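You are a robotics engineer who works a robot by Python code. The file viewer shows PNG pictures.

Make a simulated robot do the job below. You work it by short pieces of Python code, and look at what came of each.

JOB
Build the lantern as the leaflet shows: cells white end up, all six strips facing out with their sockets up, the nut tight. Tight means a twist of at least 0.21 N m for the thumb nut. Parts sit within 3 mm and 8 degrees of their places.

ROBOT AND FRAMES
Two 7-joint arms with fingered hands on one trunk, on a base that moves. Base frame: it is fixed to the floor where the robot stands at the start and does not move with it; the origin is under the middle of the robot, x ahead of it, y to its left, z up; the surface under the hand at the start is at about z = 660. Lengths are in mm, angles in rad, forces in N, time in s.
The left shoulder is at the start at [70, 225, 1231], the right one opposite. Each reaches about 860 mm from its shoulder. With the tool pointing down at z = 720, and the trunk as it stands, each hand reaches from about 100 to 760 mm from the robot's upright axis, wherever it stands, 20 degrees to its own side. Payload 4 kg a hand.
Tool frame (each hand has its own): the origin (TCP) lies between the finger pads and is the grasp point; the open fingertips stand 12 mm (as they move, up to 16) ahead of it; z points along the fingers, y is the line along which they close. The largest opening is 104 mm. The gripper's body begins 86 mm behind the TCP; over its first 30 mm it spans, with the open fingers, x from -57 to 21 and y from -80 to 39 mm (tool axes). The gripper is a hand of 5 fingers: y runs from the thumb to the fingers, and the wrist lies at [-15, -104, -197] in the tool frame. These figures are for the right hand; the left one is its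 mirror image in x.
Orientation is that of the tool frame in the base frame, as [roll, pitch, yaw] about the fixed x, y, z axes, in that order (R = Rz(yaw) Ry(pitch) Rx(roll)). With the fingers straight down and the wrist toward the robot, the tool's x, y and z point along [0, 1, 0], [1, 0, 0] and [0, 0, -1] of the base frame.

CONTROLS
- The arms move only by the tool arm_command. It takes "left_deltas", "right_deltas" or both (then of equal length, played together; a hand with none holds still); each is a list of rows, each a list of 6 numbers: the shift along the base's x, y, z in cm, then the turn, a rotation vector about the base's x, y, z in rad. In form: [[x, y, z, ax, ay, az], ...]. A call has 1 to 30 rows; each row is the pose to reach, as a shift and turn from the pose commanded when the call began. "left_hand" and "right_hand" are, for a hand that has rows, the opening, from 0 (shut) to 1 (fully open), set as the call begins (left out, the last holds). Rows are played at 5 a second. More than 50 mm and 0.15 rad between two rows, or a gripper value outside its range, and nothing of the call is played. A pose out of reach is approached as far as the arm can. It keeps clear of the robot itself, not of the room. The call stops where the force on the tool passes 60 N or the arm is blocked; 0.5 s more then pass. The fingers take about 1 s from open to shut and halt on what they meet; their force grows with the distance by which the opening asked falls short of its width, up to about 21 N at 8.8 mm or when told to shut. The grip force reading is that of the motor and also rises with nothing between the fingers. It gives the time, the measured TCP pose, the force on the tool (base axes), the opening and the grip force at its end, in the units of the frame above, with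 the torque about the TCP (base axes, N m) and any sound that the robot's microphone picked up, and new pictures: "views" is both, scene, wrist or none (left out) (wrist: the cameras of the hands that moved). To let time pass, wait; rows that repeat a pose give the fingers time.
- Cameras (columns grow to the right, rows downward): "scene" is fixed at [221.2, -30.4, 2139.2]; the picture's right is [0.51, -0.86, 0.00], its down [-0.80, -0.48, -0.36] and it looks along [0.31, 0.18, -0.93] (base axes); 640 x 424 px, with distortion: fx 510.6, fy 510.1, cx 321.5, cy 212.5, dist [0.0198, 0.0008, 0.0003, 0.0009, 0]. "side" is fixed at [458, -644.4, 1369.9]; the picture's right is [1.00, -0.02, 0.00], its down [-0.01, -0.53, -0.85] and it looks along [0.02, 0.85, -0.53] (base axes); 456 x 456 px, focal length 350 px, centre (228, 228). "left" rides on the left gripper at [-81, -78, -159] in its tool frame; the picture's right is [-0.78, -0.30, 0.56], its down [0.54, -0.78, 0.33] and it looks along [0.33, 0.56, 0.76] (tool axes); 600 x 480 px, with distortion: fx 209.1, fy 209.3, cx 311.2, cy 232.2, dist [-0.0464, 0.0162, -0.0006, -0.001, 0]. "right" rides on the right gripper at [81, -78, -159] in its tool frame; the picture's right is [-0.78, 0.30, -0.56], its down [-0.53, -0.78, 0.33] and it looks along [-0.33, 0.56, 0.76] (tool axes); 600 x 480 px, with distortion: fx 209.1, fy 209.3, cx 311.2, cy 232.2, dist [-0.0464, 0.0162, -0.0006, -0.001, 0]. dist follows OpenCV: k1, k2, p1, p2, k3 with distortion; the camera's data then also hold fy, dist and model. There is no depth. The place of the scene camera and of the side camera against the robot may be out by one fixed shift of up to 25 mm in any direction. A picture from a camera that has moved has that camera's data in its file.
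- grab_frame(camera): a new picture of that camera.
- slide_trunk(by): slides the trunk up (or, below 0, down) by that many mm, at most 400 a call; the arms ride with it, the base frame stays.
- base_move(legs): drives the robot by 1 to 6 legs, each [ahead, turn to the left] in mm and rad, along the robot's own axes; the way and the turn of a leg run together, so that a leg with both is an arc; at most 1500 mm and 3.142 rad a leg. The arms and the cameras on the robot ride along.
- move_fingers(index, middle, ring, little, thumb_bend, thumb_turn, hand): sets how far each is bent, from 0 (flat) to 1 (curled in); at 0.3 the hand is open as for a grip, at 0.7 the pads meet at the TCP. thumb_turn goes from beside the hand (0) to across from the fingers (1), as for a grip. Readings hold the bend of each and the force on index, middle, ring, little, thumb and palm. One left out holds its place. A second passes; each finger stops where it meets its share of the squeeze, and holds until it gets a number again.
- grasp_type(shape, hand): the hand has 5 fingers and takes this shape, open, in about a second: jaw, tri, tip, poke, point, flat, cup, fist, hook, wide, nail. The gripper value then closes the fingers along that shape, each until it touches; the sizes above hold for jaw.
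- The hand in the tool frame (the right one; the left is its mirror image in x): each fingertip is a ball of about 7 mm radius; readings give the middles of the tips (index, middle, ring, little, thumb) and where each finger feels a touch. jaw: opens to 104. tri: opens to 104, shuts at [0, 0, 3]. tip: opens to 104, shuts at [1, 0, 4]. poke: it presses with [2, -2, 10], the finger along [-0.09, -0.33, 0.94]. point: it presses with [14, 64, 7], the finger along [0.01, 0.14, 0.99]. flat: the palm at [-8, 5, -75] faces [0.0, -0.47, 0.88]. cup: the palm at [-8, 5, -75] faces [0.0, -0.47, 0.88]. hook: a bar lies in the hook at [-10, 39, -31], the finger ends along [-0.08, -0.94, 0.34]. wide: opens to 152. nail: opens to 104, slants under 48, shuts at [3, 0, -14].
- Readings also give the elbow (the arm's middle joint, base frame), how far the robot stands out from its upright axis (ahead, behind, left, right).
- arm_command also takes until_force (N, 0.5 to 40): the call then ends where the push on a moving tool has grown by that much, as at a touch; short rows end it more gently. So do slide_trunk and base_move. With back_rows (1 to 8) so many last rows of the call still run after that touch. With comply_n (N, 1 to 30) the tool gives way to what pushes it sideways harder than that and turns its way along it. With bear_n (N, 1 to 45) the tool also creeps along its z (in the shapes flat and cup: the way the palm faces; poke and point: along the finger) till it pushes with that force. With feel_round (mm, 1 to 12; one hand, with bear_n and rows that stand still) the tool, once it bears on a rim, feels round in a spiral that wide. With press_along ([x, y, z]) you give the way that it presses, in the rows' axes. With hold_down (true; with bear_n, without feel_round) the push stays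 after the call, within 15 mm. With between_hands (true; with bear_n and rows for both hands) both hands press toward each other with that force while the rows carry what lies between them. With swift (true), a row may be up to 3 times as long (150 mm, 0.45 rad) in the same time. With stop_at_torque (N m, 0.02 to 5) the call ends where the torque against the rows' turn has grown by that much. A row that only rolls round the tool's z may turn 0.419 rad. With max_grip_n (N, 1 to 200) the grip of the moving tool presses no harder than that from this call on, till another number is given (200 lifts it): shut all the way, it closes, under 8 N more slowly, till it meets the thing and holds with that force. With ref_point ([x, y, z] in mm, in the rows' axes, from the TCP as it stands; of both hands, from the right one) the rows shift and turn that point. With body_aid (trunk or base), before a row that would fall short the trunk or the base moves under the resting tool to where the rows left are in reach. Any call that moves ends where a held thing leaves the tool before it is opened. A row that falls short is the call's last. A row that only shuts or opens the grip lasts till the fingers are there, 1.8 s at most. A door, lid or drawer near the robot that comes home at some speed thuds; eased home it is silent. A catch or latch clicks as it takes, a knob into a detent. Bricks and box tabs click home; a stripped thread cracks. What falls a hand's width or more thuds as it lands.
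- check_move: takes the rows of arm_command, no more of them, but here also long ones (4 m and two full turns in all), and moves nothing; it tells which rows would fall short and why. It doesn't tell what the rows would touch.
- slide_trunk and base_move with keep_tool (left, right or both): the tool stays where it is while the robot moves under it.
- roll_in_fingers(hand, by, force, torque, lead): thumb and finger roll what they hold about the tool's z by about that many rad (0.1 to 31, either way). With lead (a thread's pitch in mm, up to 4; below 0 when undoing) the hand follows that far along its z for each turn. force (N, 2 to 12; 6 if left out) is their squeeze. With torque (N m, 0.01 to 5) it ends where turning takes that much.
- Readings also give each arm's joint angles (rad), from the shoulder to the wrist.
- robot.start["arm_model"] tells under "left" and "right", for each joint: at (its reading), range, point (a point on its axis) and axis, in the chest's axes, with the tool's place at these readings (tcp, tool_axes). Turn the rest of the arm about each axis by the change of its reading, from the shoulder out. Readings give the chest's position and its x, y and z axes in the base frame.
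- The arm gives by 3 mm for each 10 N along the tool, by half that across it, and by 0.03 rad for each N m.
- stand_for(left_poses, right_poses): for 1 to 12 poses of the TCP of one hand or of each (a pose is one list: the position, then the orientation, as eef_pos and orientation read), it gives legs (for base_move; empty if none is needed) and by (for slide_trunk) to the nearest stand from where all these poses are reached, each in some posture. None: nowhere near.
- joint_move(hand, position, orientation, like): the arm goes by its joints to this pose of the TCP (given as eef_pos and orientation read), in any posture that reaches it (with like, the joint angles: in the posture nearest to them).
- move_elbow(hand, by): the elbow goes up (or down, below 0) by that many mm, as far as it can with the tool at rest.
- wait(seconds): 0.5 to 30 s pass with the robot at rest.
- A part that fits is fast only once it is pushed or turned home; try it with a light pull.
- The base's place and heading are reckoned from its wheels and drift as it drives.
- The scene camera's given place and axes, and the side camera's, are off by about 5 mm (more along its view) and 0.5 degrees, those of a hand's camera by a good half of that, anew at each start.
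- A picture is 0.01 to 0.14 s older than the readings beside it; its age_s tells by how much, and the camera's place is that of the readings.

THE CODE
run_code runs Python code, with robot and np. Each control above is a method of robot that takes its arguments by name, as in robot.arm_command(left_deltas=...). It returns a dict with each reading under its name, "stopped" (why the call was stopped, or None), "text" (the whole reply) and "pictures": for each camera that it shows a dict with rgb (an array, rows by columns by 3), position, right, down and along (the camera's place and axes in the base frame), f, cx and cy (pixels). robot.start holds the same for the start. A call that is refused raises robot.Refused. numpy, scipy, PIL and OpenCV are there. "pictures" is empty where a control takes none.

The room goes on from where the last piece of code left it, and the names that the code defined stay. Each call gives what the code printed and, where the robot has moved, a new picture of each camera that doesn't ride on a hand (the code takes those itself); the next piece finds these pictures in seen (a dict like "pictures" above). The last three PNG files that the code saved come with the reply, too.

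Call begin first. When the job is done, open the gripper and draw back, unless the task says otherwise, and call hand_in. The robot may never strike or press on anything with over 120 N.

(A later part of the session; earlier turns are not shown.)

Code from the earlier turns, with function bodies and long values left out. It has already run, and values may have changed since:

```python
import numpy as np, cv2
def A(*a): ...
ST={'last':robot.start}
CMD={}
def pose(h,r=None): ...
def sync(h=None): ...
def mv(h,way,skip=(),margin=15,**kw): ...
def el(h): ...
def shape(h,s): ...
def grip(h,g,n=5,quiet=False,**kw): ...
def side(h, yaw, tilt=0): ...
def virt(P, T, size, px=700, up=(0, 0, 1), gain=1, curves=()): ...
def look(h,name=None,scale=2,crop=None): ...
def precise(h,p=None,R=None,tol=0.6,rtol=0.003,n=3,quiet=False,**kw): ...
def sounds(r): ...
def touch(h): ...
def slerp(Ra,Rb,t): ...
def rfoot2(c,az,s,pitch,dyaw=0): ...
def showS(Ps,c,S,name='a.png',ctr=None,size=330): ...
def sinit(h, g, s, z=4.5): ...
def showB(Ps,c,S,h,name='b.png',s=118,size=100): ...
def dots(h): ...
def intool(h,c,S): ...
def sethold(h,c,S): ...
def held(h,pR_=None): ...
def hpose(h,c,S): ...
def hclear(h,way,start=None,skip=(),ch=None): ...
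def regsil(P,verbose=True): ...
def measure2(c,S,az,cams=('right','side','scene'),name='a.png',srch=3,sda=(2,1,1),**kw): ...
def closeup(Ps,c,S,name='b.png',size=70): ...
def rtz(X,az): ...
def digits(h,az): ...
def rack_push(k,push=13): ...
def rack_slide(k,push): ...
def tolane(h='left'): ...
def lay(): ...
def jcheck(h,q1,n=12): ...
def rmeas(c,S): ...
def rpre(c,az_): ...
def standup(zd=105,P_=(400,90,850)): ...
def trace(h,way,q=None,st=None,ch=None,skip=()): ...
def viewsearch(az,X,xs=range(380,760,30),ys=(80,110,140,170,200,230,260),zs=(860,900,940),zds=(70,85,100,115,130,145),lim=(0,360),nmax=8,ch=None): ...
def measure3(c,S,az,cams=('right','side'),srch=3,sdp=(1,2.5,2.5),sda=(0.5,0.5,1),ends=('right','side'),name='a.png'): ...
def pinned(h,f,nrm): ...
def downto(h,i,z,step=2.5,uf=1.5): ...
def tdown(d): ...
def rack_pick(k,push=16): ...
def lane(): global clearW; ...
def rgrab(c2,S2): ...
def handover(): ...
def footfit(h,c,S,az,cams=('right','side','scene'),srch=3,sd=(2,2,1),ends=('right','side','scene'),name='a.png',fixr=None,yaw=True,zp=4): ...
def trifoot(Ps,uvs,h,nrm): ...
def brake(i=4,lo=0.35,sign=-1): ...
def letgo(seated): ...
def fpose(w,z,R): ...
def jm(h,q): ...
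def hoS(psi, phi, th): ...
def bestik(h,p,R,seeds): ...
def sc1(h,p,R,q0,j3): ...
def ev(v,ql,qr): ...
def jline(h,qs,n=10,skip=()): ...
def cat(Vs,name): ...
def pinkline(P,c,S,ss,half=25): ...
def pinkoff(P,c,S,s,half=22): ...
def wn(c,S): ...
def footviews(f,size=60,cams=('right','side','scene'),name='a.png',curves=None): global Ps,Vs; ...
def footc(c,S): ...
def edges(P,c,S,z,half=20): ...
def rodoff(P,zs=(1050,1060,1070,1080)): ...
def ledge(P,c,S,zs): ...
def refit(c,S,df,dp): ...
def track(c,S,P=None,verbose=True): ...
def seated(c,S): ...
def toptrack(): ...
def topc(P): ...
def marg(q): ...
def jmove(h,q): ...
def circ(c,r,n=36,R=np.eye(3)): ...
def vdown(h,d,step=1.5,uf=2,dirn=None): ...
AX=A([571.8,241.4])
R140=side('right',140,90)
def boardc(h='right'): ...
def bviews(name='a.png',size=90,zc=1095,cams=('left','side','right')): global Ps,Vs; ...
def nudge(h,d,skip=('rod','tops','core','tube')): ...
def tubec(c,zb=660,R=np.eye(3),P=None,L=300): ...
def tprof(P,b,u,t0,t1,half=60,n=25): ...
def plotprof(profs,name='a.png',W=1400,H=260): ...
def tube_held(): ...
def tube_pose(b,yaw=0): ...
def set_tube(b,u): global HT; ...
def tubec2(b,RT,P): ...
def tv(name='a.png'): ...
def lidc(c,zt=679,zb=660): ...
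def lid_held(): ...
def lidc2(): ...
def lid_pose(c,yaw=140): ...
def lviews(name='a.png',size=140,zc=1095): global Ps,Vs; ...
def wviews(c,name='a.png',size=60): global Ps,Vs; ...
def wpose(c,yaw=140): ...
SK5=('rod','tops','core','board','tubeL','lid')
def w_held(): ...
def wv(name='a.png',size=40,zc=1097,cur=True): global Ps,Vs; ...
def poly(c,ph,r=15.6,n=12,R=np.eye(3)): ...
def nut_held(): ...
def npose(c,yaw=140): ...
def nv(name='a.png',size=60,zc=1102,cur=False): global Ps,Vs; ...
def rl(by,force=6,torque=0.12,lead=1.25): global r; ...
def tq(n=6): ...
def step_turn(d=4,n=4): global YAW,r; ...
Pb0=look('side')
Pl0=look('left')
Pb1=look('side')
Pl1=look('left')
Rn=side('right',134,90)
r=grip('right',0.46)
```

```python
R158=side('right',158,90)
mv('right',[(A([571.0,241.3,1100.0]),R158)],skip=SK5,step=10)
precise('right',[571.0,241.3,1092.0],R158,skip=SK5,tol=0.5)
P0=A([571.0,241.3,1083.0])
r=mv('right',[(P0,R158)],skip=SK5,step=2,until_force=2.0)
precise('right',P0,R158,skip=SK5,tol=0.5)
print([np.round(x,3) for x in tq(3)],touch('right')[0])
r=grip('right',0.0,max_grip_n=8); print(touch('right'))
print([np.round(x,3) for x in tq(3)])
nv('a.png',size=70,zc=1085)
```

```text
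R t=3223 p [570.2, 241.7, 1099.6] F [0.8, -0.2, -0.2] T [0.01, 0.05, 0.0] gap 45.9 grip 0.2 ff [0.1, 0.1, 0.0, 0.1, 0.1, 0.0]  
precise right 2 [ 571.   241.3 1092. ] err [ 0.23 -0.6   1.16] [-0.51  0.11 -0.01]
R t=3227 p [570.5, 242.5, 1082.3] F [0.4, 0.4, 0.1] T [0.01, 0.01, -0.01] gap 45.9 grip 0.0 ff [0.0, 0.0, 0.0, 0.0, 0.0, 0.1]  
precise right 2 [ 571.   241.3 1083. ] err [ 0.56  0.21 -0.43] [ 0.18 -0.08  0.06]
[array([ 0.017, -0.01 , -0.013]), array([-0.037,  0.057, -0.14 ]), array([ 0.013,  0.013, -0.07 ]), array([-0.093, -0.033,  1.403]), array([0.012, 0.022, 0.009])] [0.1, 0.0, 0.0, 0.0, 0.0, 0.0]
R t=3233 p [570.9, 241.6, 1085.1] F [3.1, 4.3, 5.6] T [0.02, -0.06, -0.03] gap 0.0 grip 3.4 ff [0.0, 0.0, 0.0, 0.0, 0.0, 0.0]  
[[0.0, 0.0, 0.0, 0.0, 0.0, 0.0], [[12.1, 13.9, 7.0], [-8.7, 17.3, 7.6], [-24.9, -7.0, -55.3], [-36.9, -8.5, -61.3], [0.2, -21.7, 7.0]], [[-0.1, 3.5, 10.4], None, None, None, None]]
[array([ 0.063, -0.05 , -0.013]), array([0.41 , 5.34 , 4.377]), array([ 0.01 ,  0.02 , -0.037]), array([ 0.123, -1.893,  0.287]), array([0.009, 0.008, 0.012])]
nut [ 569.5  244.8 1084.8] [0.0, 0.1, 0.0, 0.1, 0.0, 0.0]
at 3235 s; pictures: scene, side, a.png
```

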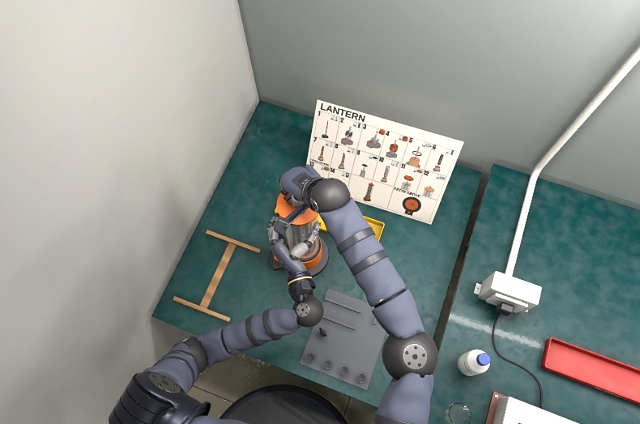

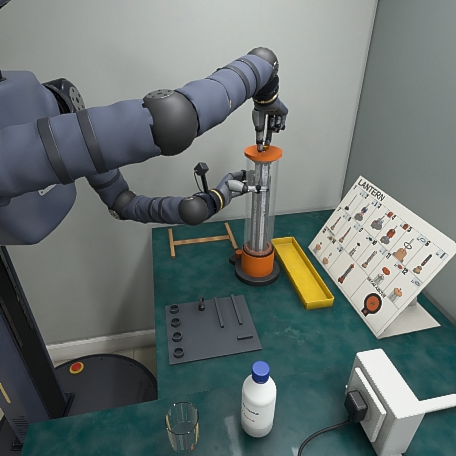

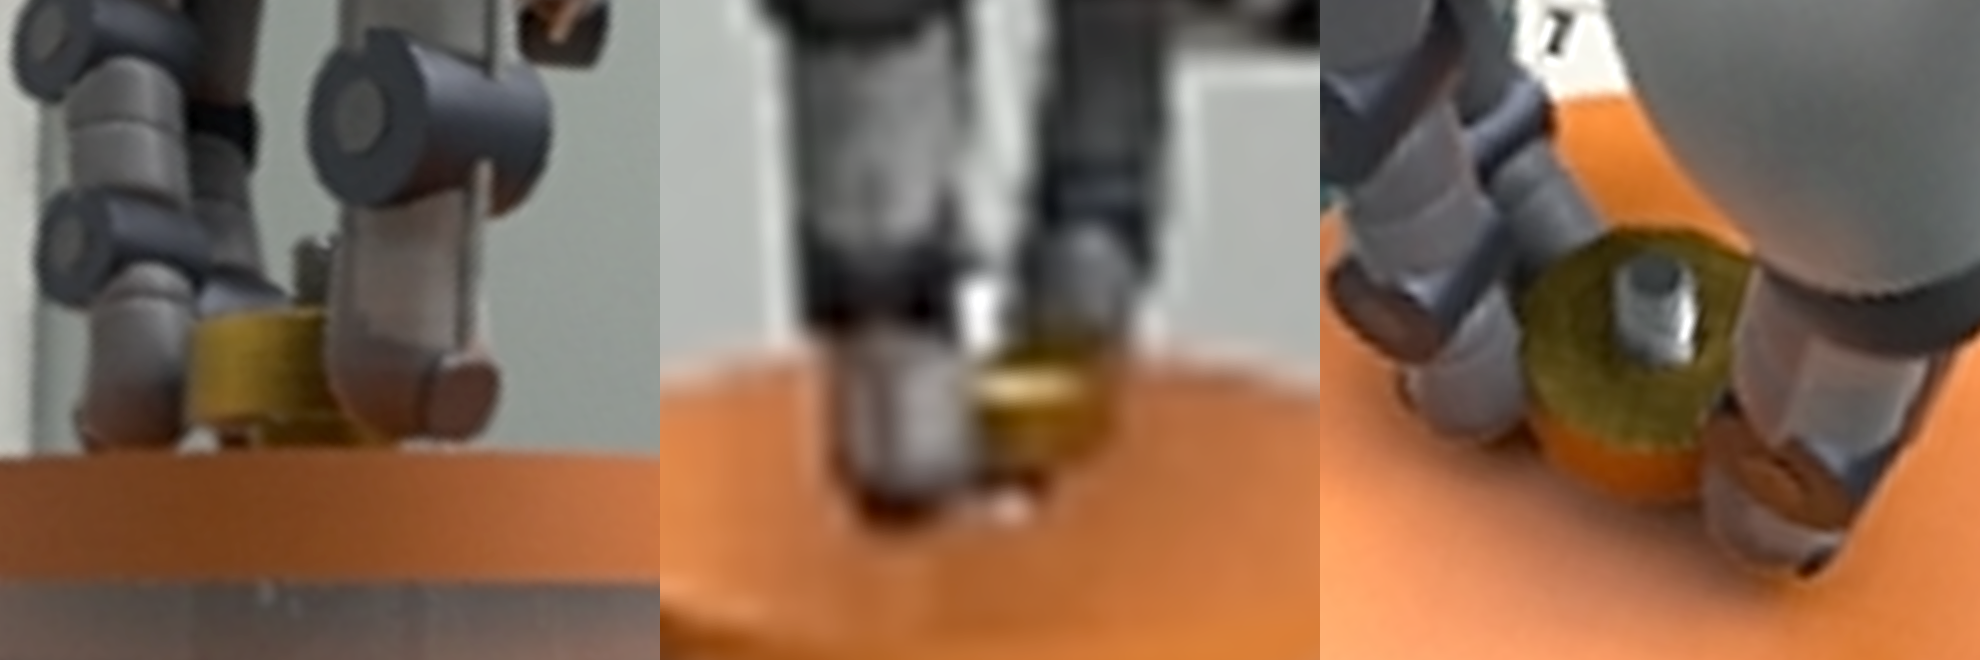

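```python
print(ST['last']['text'])
r=grip('right',0.46); print(r['right_finger_gap'],touch('right'))
print([np.round(x,3) for x in tq(3)])
nv('a.png',size=70,zc=1085)
```

```text
clock: 3234.6
left_eef_pos: [567.3, 243.7, 978.7]
left_orientation: [1.578, 1.56, 1.752]
left_ft_force: [0.2, -1.7, -0.1]
left_mean force: [0.24, -2.23, 0.08]
left_wrist_torque: [0.01, 0.03, -0.02]
left_finger_gap: 74.5
left_finger_force: 8.7
left_shape: jaw
left_bend: [0.44, 0.44, 0.43, 0.45, 0.4, 0.99]
left_finger forces: [3.9, 1.2, 0.8, 0.0, 8.0, 0.1]
left_fingertips: [[-6.5, 42.3, 4.6], [10.7, 40.9, 3.3], [27.3, 42.6, -0.8], [41.8, 41.7, -11.7], [-0.6, -47.8, 3.1]]
left_touch: [[-5.9, 39.5, 4.6], [10.6, 39.2, 4.0], [27.7, 39.0, 0.7], -, [-0.1, -45.0, 3.4]]
left_joint angles: [0.246, 0.271, -0.646, 1.881, -1.19, -1.552, 2.805]
left_elbow: [162.6, 300.9, 879.7]
right_eef_pos: [569.3, 243.3, 1083.7]
right_orientation: [-3.14, 0.0, 2.76]
right_ft_force: [-1.1, 4.8, 2.8]
right_mean force: [-0.31, 5.63, 3.69]
right_wrist_torque: [0.07, -0.04, 0.0]
right_finger_gap: 0.0
right_finger_force: 8.1
right_shape: tri
right_bend: [0.61, 0.59, 1.0, 1.0, 0.69, 1.0]
right_finger forces: [0.0, 0.1, 0.0, 0.1, 0.0, 0.0]
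right_fingertips: [[11.0, 13.5, 7.0], [-8.7, 17.3, 7.6], [-25.5, -6.7, -64.8], [-37.7, -5.7, -70.0], [0.2, -21.7, 7.0]]
right_joint angles: [1.714, -0.271, -1.457, 0.785, 1.698, -1.08, -0.136]
right_elbow: [377.4, -118.5, 1233.7]
trunk travel left (down, up): [-684.0, 256.0]
robot x, y, heading: [0.1, -0.2, -0.0]
stands out: [636.0, 270.0, 373.0, 308.0]
chest position: [-0.4, 0.8, 1188.2]
chest axes: [[1.0, 0.0001, 0.0003], [-0.0001, 1.0, -0.0007], [-0.0003, 0.0007, 1.0]]
stops so far: 2
R t=3237 p [570.1, 244.3, 1084.4] F [-0.5, -0.2, -0.7] T [0.03, 0.01, -0.01] gap 47.8 grip 0.0 ff [0.1, 0.1, 0.0, 0.0, 0.0, 0.0]  
47.8 [[0.1, 0.1, 0.0, 0.0, 0.0, 0.0], [[7.7, 31.0, 4.1], [-9.6, 31.3, 3.5], [-24.5, -6.9, -55.1], [-37.3, -8.1, -61.4], [0.4, -32.3, 3.3]], [[-0.1, 3.5, 10.4], None, None, None, None]]
[array([-0.003, -0.003,  0.003]), array([ 0.057, -0.19 , -0.067]), array([-0.007,  0.02 , -0.037]), array([-0.6  , -0.637,  0.047]), array([0.012, 0.005, 0.031])]
nut [ 570.1  245.5 1083.6] [0.0, 0.0, 0.0, 0.0, 0.1, 0.0]
at 3239 s; pictures: scene, side, a.png
```

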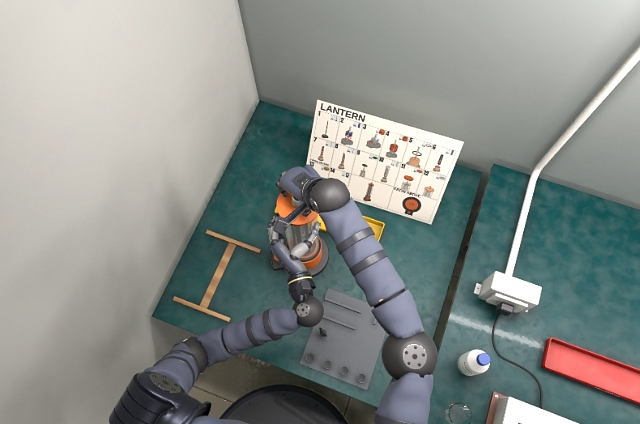

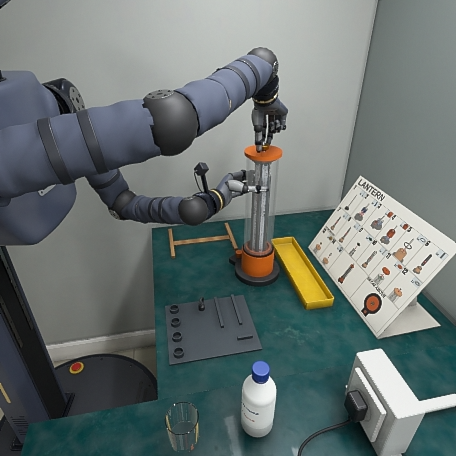

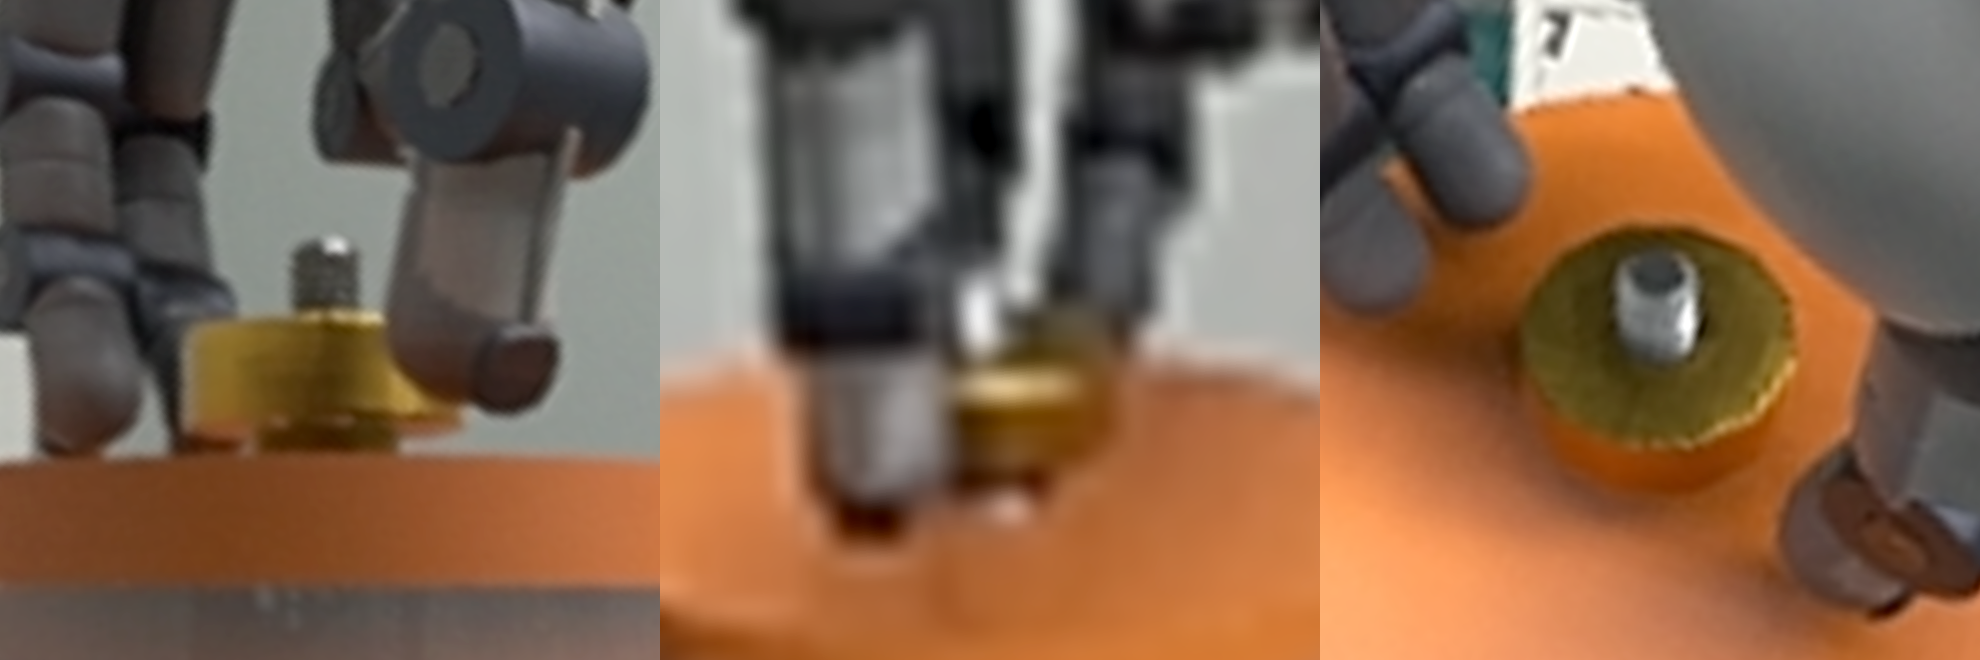

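```python
sync('right')
P0=A([571.0,241.3,1085.5])
mv('right',[(A([571.0,241.3,1087.0]),R158)],skip=SK5,step=5)
precise('right',P0,R158,skip=SK5,tol=0.5)
for v in (0.36,0.30,0.25,0.21):
    r=grip('right',v); print(v,r['right_finger_gap'],r['right_fingertips'][:2],r['right_fingertips'][4],r.get('right_touch'))
print([np.round(x,3) for x in tq(3)])
nv('a.png',size=70,zc=1085)
```

```text
R t=3240 p [571.6, 237.2, 1083.9] F [0.3, 0.0, -0.1] T [-0.01, -0.01, -0.02] gap 47.8 grip 0.0 ff [0.0, 0.0, 0.1, 0.0, 0.0, 0.1]  
precise right 2 [ 571.   241.3 1085.5] err [ 1.13 -0.17 -0.35] [-0.11  0.02  0.09]
R t=3244 p [572.2, 241.2, 1085.2] F [-1.2, -0.5, 0.0] T [-0.01, -0.01, -0.01] gap 38.7 grip 0.0 ff [0.1, 0.0, 0.0, 0.0, 0.0, 0.0]  
0.36 38.7 [[7.8, 25.5, 4.0], [-8.7, 25.2, 3.5]] [0.1, -27.4, 3.1] None
R t=3246 p [572.2, 241.2, 1085.2] F [-0.1, -0.2, 0.7] T [0.01, 0.03, 0.03] gap 32.5 grip 0.2 ff [0.1, 0.1, 0.0, 0.1, 0.1, 0.0]  
0.3 32.5 [[8.3, 21.5, 4.1], [-9.1, 23.2, 4.0]] [0.3, -23.4, 2.7] None
R t=3247 p [572.0, 241.1, 1085.4] F [-0.1, 0.0, 0.3] T [0.02, 0.03, -0.02] gap 25.8 grip 0.1 ff [0.0, 0.0, 0.1, 0.0, 0.0, 0.1]  
0.25 25.8 [[7.6, 19.7, 3.8], [-9.5, 20.0, 3.8]] [0.2, -21.3, 3.1] None
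R t=3249 p [571.6, 241.2, 1085.3] F [-0.8, -1.3, 0.1] T [-0.03, 0.0, 0.01] gap 24.1 grip 6.0 ff [0.1, 0.0, 0.0, 0.0, 0.0, 0.0]  
0.21 24.1 [[8.6, 19.1, 4.0], [-8.3, 20.3, 3.7]] [0.7, -21.2, 3.4] None
[array([0.01 , 0.003, 0.013]), array([-1.383,  0.187,  0.097]), array([-0.007,  0.017, -0.087]), array([-0.257, -0.37 ,  0.26 ]), array([0.008, 0.012, 0.019])]
nut [ 571.3  242.5 1085.5] [0.0, 0.0, 0.0, 0.1, 0.0, 0.1]
at 3251 s; pictures: scene, side, a.png
```

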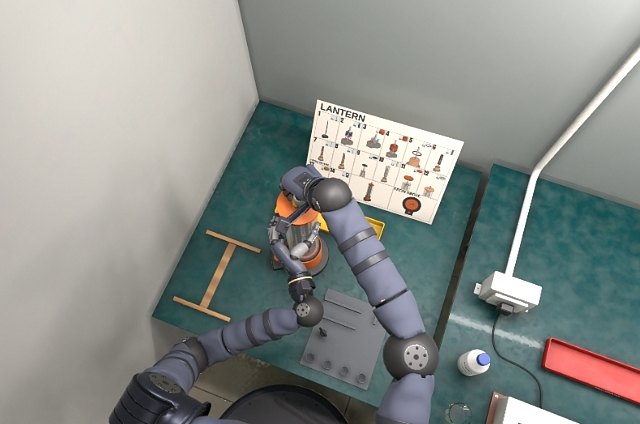

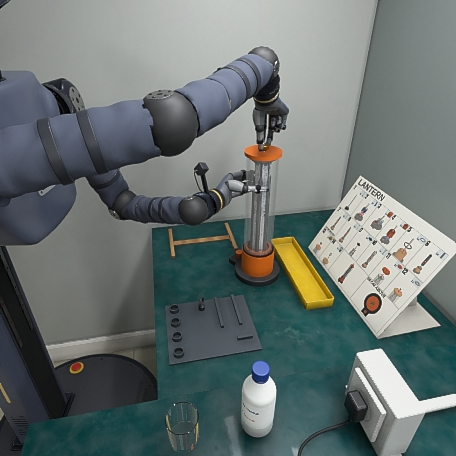

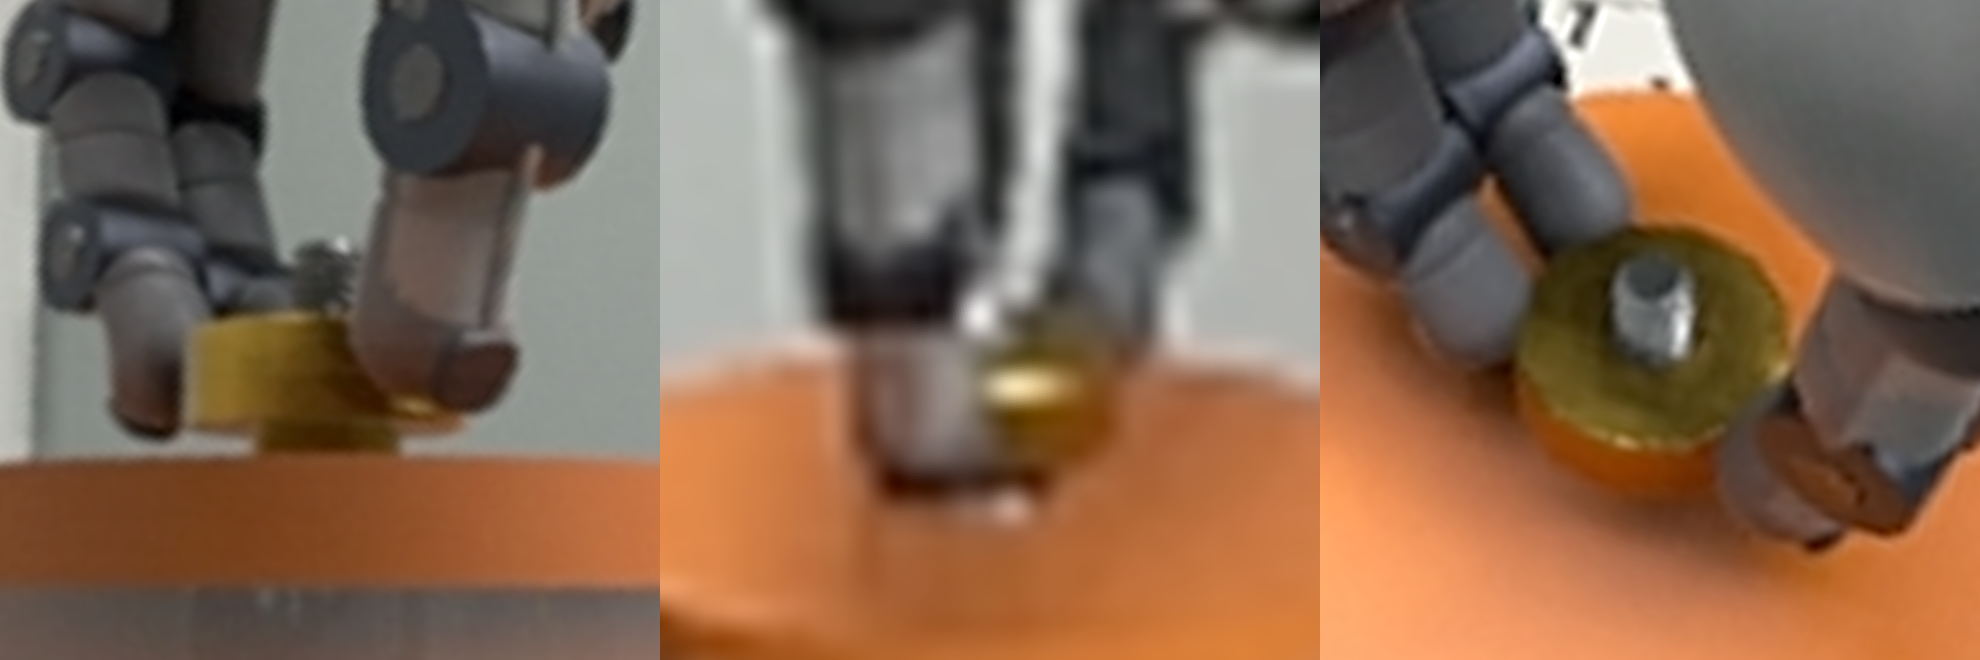

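```python
print([k for k in ST.keys()])
r=grip('right',0.17,max_grip_n=20); print(r['right_finger_gap'],r['right_finger_force'],r['right_fingertips'][:2],r['right_fingertips'][4],r.get('right_touch'),r['right_bend'])
print([np.round(x,3) for x in tq(3)])
print(ST['last']['text'][-900:])
```

```text
['last', 'r']
R t=3253 p [570.8, 240.9, 1086.6] F [-2.1, 0.8, -0.1] T [0.0, -0.01, -0.02] gap 21.8 grip 10.5 ff [0.0, 0.0, 0.0, 0.0, 0.1, 0.0]  
21.8 10.5 [[8.2, 16.9, 3.6], [-8.7, 19.8, 3.7]] [1.4, -19.7, 2.7] None [0.62, 0.6, 1.0, 1.0, 0.61, 1.0]
[array([0.017, 0.   , 0.   ]), array([-2.927,  0.287,  0.047]), array([ 0.01 ,  0.02 , -0.073]), array([ 0.387, -0.483, -0.113]), array([0.009, 0.029, 0.022])]
.883, -1.189, -1.55, 2.805]
left_elbow: [160.6, 302.7, 882.2]
right_eef_pos: [570.3, 241.1, 1086.6]
right_orientation: [-3.139, 0.001, 2.759]
right_ft_force: [-3.7, 0.4, -0.3]
right_mean force: [-2.87, 0.41, 0.18]
right_wrist_torque: [0.01, -0.01, -0.03]
right_finger_gap: 22.2
right_finger_force: 10.1
right_shape: tri
right_bend: [0.62, 0.6, 1.0, 1.0, 0.61, 1.0]
right_finger forces: [0.0, 0.0, 0.1, 0.0, 0.0, 0.0]
right_fingertips: [[8.2, 16.9, 3.6], [-8.7, 19.8, 3.7], [-23.7, -4.0, -65.2], [-37.3, -6.6, -71.2], [1.4, -19.7, 2.7]]
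right_joint angles: [1.712, -0.267, -1.449, 0.785, 1.693, -1.087, -0.14]
right_elbow: [380.3, -118.7, 1232.2]
trunk travel left (down, up): [-683.0, 257.0]
robot x, y, heading: [0.1, -0.2, -0.0]
stands out: [637.0, 270.0, 373.0, 308.0]
chest position: [0.3, 0.6, 1187.0]
chest axes: [[1.0, 0.0, 0.0004], [0.0, 1.0, -0.0001], [-0.0004, 0.0001, 1.0]]
stops so far: 2
at 3254 s; pictures: scene, side
```

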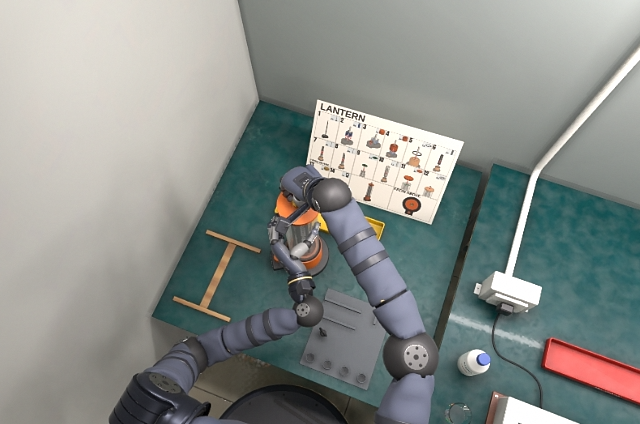

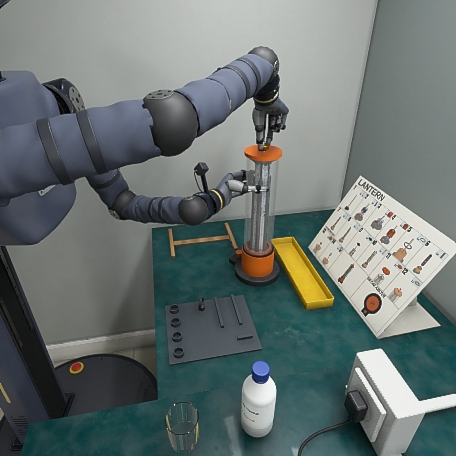

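```python
YAW=158.0
P0=CMD['right'][0].copy()+A([-0.8,0,-0.8]); print(P0)
def step_turn(d=4,n=4):
    global YAW,r
    YAW-=d
    r=mv('right',[(P0,side('right',YAW,90))],skip=SK5,step=10,quiet=True,hold=2)
    s=sounds(r)
    T,F,TL,FL,sd=tq(n)
    L=ST['last']
    print('yaw %.0f meas %.1f'%(YAW,np.degrees(L['right_orientation'][2])),L['right_eef_pos'],'T',T.round(3),'F',F.round(1),'| TL',TL.round(3),'FL',FL.round(1),'ff',L['right_finger forces'],L['right_finger_force'],'tips',L['right_fingertips'][:2],L['right_fingertips'][4],s,r['stopped'])
    return T[2],F
for i in range(3):
    t,F=step_turn(2)
    if abs(t)>0.26 or np.abs(F).max()>6: break
nv('a.png',size=70,zc=1085)
```

```text
[ 570.2  241.3 1084.7]
yaw 156 meas 156.3 [570.1, 242.2, 1084.7] T [ 0.032 -0.005  0.022] F [-2.3  0.8  1.3] | TL [ 0.02   0.017 -0.07 ] FL [ 0.3 -0.8 -0. ] ff [0.0, 0.0, 0.1, 0.0, 0.0, 0.1] 9.8 tips [[9.2, 16.7, 3.6], [-9.1, 20.1, 3.8]] [0.9, -19.5, 3.0] [] None
yaw 154 meas 154.2 [569.6, 242.2, 1084.6] T [ 0.017 -0.015  0.035] F [-2.7  1.6  0.1] | TL [ 0.015  0.005 -0.068] FL [ 0.2 -0.9  0.3] ff [0.0, 0.1, 0.0, 0.0, 0.0, 0.1] 10.1 tips [[9.2, 16.7, 3.6], [-9.1, 20.1, 3.8]] [0.8, -19.0, 3.4] [] None
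yaw 152 meas 152.1 [569.9, 242.2, 1084.7] T [0.02 0.01 0.09] F [-4.3  1.5  0.1] | TL [-0.045 -0.005 -0.023] FL [ 1.  -0.8 -0.1] ff [0.0, 0.1, 0.1, 0.0, 0.0, 0.0] 11.4 tips [[9.1, 16.2, 4.4], [-8.6, 21.0, 4.5]] [-0.2, -20.4, 2.8] [] None
nut [ 569.7  243.6 1085.2] [0.0, 0.1, 0.1, 0.0, 0.0, 0.0]
at 3262 s; pictures: scene, side, a.png
```

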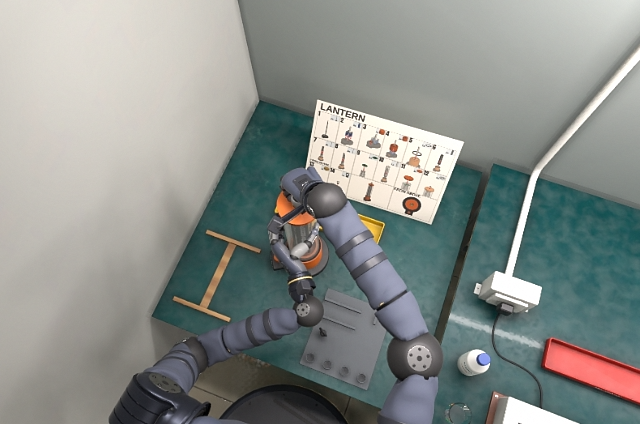

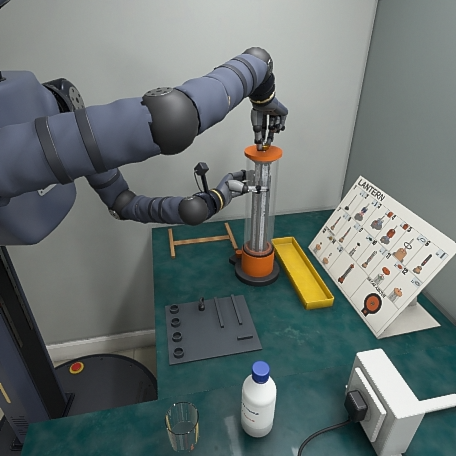

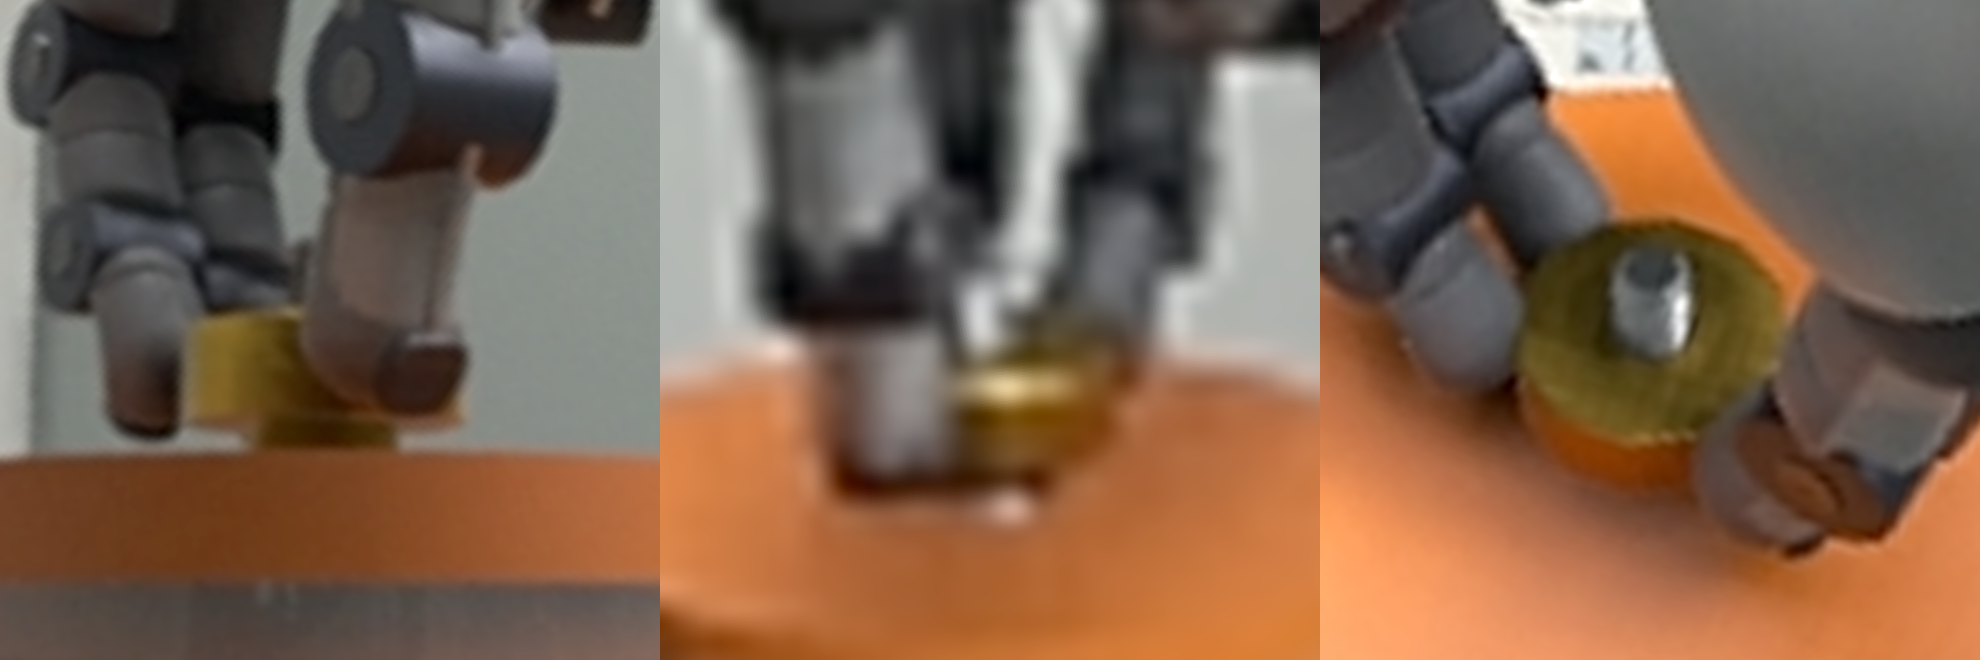

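```python
P0=P0+A([-1.2,0.4,0])
t,F=step_turn(0.01)
for i in range(4):
    P0=P0+0.25*A([F[0],F[1],0.5*F[2]])
    t,F=step_turn(2)
    if abs(t)>0.25 or np.abs(F).max()>6: break
nv('a.png',size=70,zc=1085)
```

```text
yaw 152 meas 151.9 [567.9, 242.2, 1085.6] T [0.028 0.002 0.07 ] F [-2.2  0.4  0. ] | TL [-0.005  0.008 -0.02 ] FL [ 0.4 -0.5  0.1] ff [0.1, 0.0, 0.0, 0.1, 0.0, 0.1] 10.4 tips [[8.3, 15.6, 3.0], [-8.9, 20.0, 4.3]] [-0.2, -20.4, 2.8] [] None
yaw 150 meas 149.9 [566.8, 243.2, 1084.9] T [ 0.032 -0.025  0.11 ] F [-2.   1.8  0.1] | TL [ 0.04   0.022 -0.022] FL [ 0.4 -1.1  0. ] ff [0.1, 0.0, 0.0, 0.1, 0.0, 0.0] 10.7 tips [[8.3, 15.6, 3.0], [-8.9, 20.0, 4.3]] [-0.8, -19.3, 3.6] [] None
yaw 148 meas 148.3 [565.9, 243.0, 1084.8] T [0.012 0.002 0.11 ] F [-1.7  1.8  0.2] | TL [ 0.01   0.012 -0.035] FL [ 0.4 -1.1  0. ] ff [0.0, 0.0, 0.0, 0.0, 0.0, 0.0] 10.7 tips [[8.6, 14.5, 3.1], [-7.4, 22.0, 5.5]] [-0.8, -19.3, 3.6] [] None
yaw 146 meas 146.0 [565.7, 243.1, 1084.6] T [ 0.03  -0.022  0.11 ] F [-2.   2.4  0.1] | TL [-0.002  0.005 -0.045] FL [ 0.4 -1.2  0.1] ff [0.0, 0.0, 0.0, 0.0, 0.1, 0.0] 10.5 tips [[8.6, 14.5, 3.1], [-7.4, 22.0, 5.5]] [-2.6, -18.7, 3.1] [] None
yaw 144 meas 144.2 [565.9, 243.2, 1084.9] T [ 0.02  -0.012  0.107] F [-1.6  0.8 -0.1] | TL [ 0.032 -0.008 -0.08 ] FL [ 0.4 -0.3  0.4] ff [0.1, 0.0, 0.0, 0.0, 0.0, 0.0] 10.2 tips [[8.6, 14.5, 3.1], [-7.4, 22.0, 5.5]] [-2.6, -18.7, 3.1] [] None
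nut [ 566.4  244.4 1085.2] [0.1, 0.0, 0.0, 0.0, 0.0, 0.0]
at 3276 s; pictures: scene, side, a.png
```

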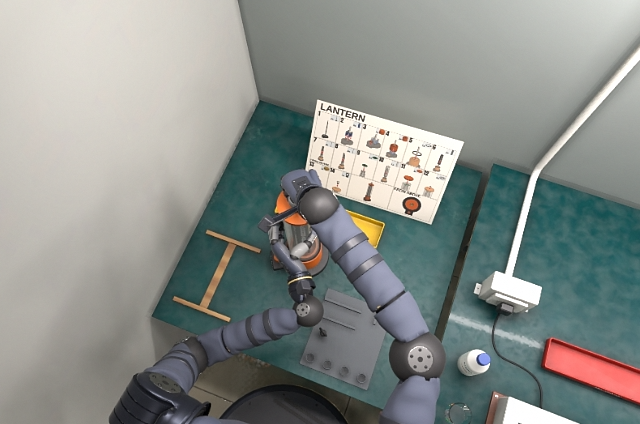

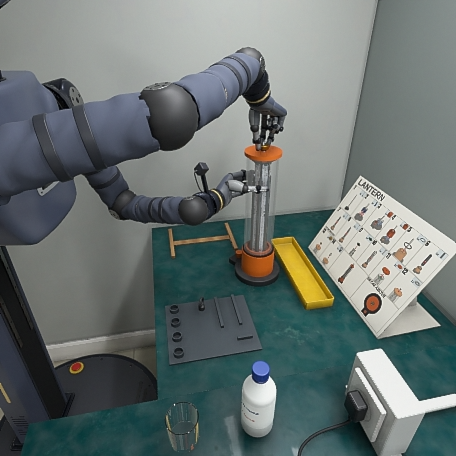

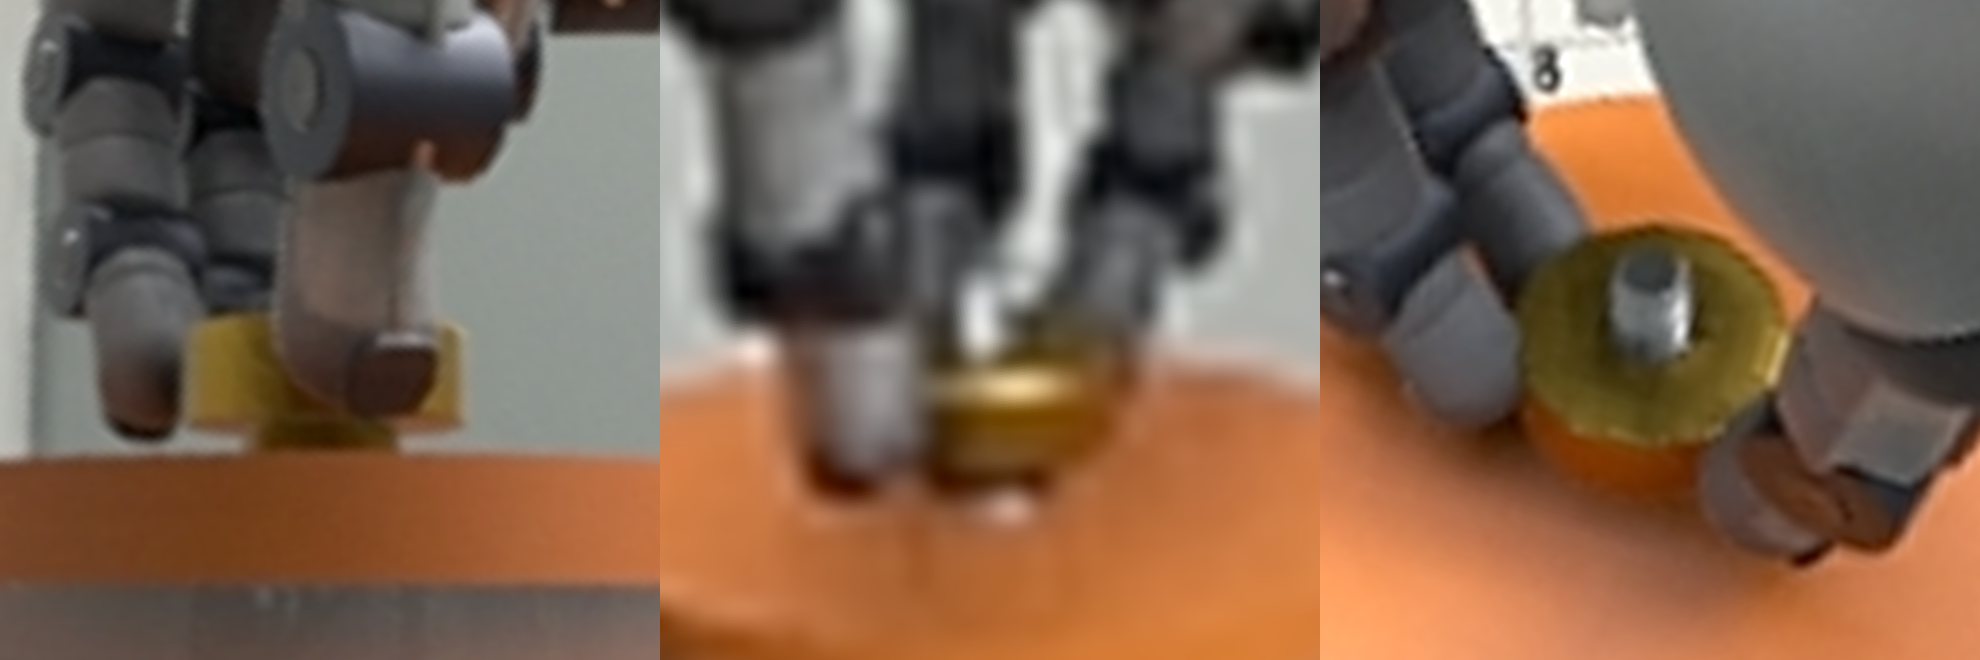

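```python
PA={k:look(k) for k in ('left','right','side')}
r=grip('right',0.125); print(r['right_finger_gap'],r['right_finger_force'],r['right_fingertips'][:2],r['right_fingertips'][4],r.get('right_touch'),r['right_bend'])
t,F=step_turn(0.01)
for i in range(3):
    P0=P0+0.1*A([F[0],F[1],0.5*F[2]])
    t,F=step_turn(2.5)
    if abs(t)>0.25 or np.abs(F).max()>6: break
PB={k:look(k) for k in ('left','right','side')}
cat([virt(P['right'],A([*AX,1083]),45,px=500,gain=1.5) for P in (PA,PB)]+[virt(P['left'],A([*AX,1083]),45,px=500,gain=1.5) for P in (PA,PB)],'a.png')
```

```text
R t=3277 p [565.7, 242.8, 1085.0] F [-2.3, 1.9, 1.4] T [0.05, -0.01, 0.15] gap 18.5 grip 13.0 ff [0.1, 0.0, 0.0, 0.0, 0.0, 0.0]  
18.5 13.0 [[8.9, 14.2, 4.1], [-9.8, 21.8, 4.8]] [-2.6, -18.7, 3.1] None [0.64, 0.58, 0.99, 1.0, 0.63, 1.0]
yaw 144 meas 144.3 [564.5, 245.3, 1084.7] T [0.012 0.01  0.08 ] F [-4.   1.4  0. ] | TL [-0.028 -0.022 -0.085] FL [ 1.  -1.2 -0.1] ff [0.0, 0.0, 0.0, 0.1, 0.0, 0.0] 13.4 tips [[8.9, 14.2, 4.1], [-9.2, 21.7, 4.5]] [-1.0, -19.0, 2.7] [] None
yaw 141 meas 141.5 [566.2, 245.9, 1084.3] T [0.025 0.012 0.025] F [-4.3  3.4  0. ] | TL [-0.002 -0.02  -0.06 ] FL [ 1.3 -1.6 -0. ] ff [0.0, 0.0, 0.0, 0.0, 0.0, 0.1] 12.2 tips [[8.3, 12.4, 4.2], [-9.0, 21.1, 5.1]] [3.9, -16.2, 3.2] [] None
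yaw 139 meas 138.9 [564.4, 245.9, 1084.9] T [0.03  0.008 0.048] F [-3.   5.9  0.3] | TL [ 0.053 -0.015 -0.09 ] FL [ 1.  -2.3  0.1] ff [0.0, 0.1, 0.0, 0.0, 0.0, 0.0] 8.1 tips [[9.2, 11.8, 4.3], [-7.5, 21.7, 4.6]] [4.0, -14.8, 3.4] [] None
yaw 136 meas 136.8 [563.6, 246.5, 1084.4] T [ 0.035 -0.008  0.058] F [-4.6  5.4 -0. ] | TL [ 0.005  0.002 -0.055] FL [ 1.3 -2.3  0.1] ff [0.0, 0.1, 0.0, 0.0, 0.0, 0.0] 8.6 tips [[8.3, 10.7, 3.3], [-9.2, 22.0, 5.5]] [4.5, -12.7, 3.6] [] None
at 3290 s; pictures: scene, side, a.png
```

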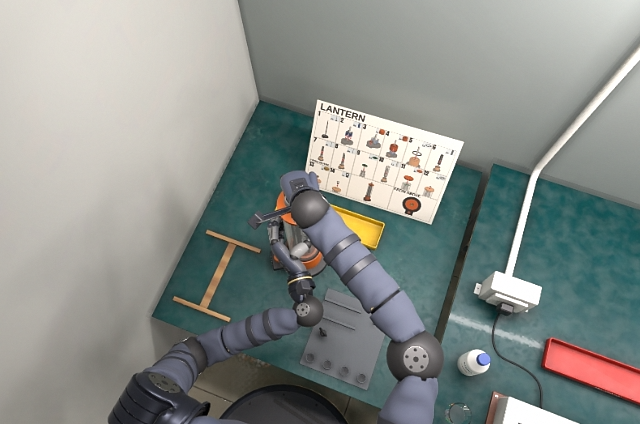

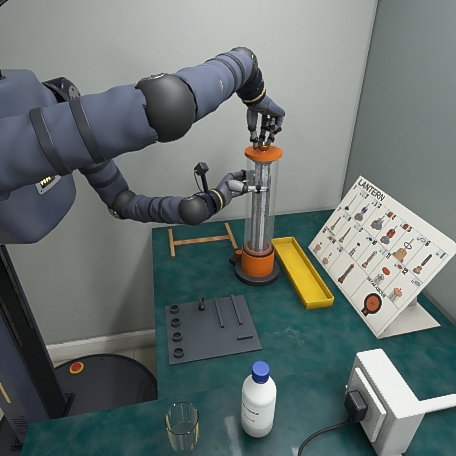

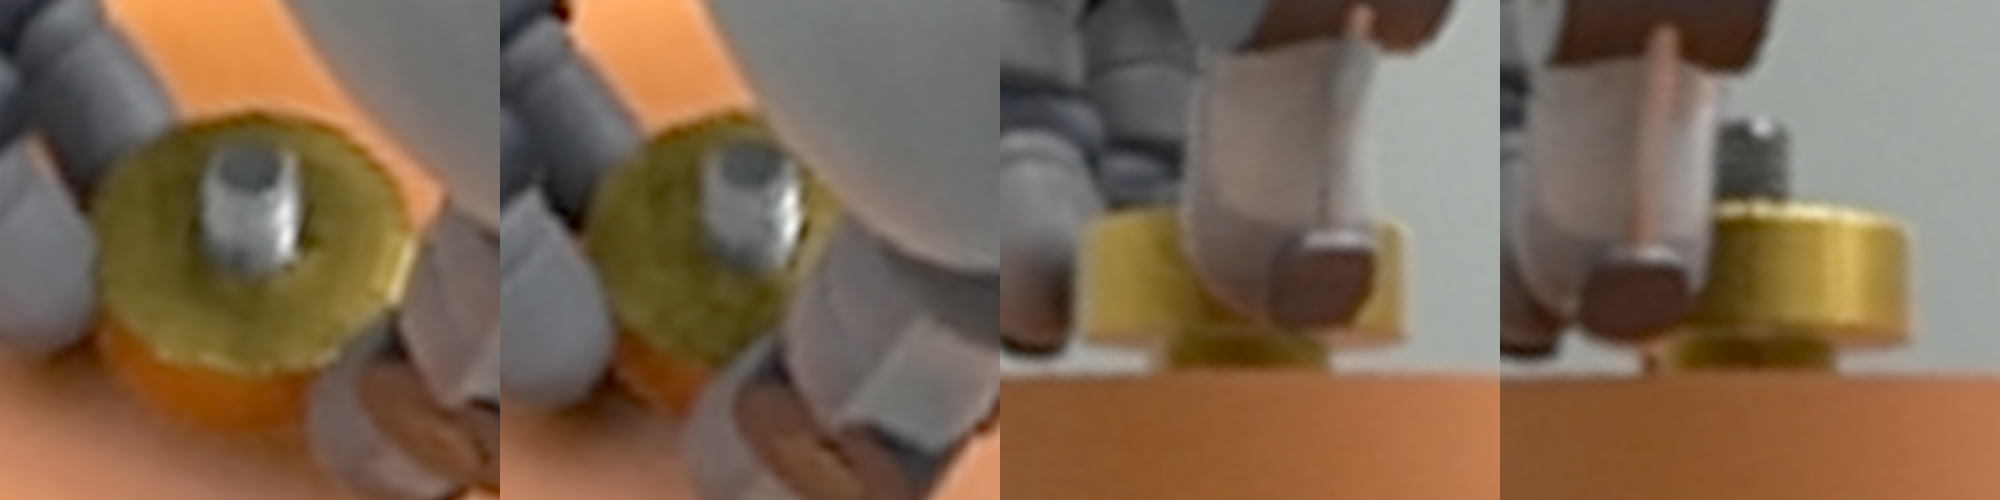

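```python
r=grip('right',0.52,max_grip_n=8)
sync('right')
print([np.round(x,3) for x in tq(3)])
p=pose('right')[0]
mv('right',[(A([p[0],p[1],1105.0]),side('right',137,90)),(A([571.0,241.3,1120.0]),R140)],skip=SK5,step=8)
print([np.round(x,3) for x in tq(3)])
nv('a.png',size=70,zc=1085)
print(ST['last']['text'][:800])
```

```text
R t=3292 p [564.4, 246.0, 1084.7] F [-1.2, 0.4, -0.1] T [-0.01, 0.01, 0.01] gap 53.7 grip 0.0 ff [0.1, 0.0, 0.0, 0.0, 0.1, 0.1]  
[array([ 0.013, -0.013,  0.02 ]), array([ 0.123, -0.14 ,  0.073]), array([-0.007,  0.003, -0.067]), array([-0.2  , -0.453,  0.187]), array([0.012, 0.024, 0.016])]
R t=3296 p [571.3, 239.4, 1121.2] F [-0.6, -0.6, 0.2] T [0.02, -0.03, 0.0] gap 53.7 grip 0.1 ff [0.0, 0.0, 0.0, 0.1, 0.1, 0.0]  
[array([ 0.   ,  0.017, -0.003]), array([ 0.033,  0.123, -0.047]), array([ 0.013,  0.03 , -0.05 ]), array([-0.267, -0.33 , -0.003]), array([0.014, 0.005, 0.017])]
nut [ 572.3  240.2 1121.1] [0.0, 0.1, 0.0, 0.0, 0.1, 0.0]
clock: 3297.1
left_eef_pos: [567.6, 243.4, 978.7]
left_orientation: [1.604, 1.557, 1.778]
left_ft_force: [-0.6, -0.8, -0.5]
left_mean force: [-0.35, -0.01, -0.11]
left_wrist_torque: [0.03, 0.03, -0.04]
left_finger_gap: 74.6
left_finger_force: 8.4
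left_shape: jaw
left_bend: [0.44, 0.43, 0.42, 0.45, 0.4, 0.99]
left_finger forces: [4.7, 1.6, 0.8, 0.1, 7.7, 0.1]
left_fingertips: [[-6.5, 42.3, 4.6], [10.4, 41.7, 4.0], [26.7, 42.9, 0.0], [41.8, 41.7, -11.7], [-0.4, -48.2, 2.8]]
left_touch: [[-6.4, 39.1, 4.2], [11.3, 39.3, 4.2], [26.6, 38.7, 0.2], -, [0.7, -44.9, 2.3]]
left_joint angles: [0.243, 0.272, -0.646, 1.878, -1.19, -1.548, 2.812]
left_elbow: [165.0, 301.9, 883.5]
right_eef_pos: [571.5, 239.1, 1121.1]
right_orientation: [-3.14, 0.0, 2.438]
right_ft_force: [-0.1, 0.3, 0.3]
right_mean force
at 3297 s; pictures: scene, side, a.png
```

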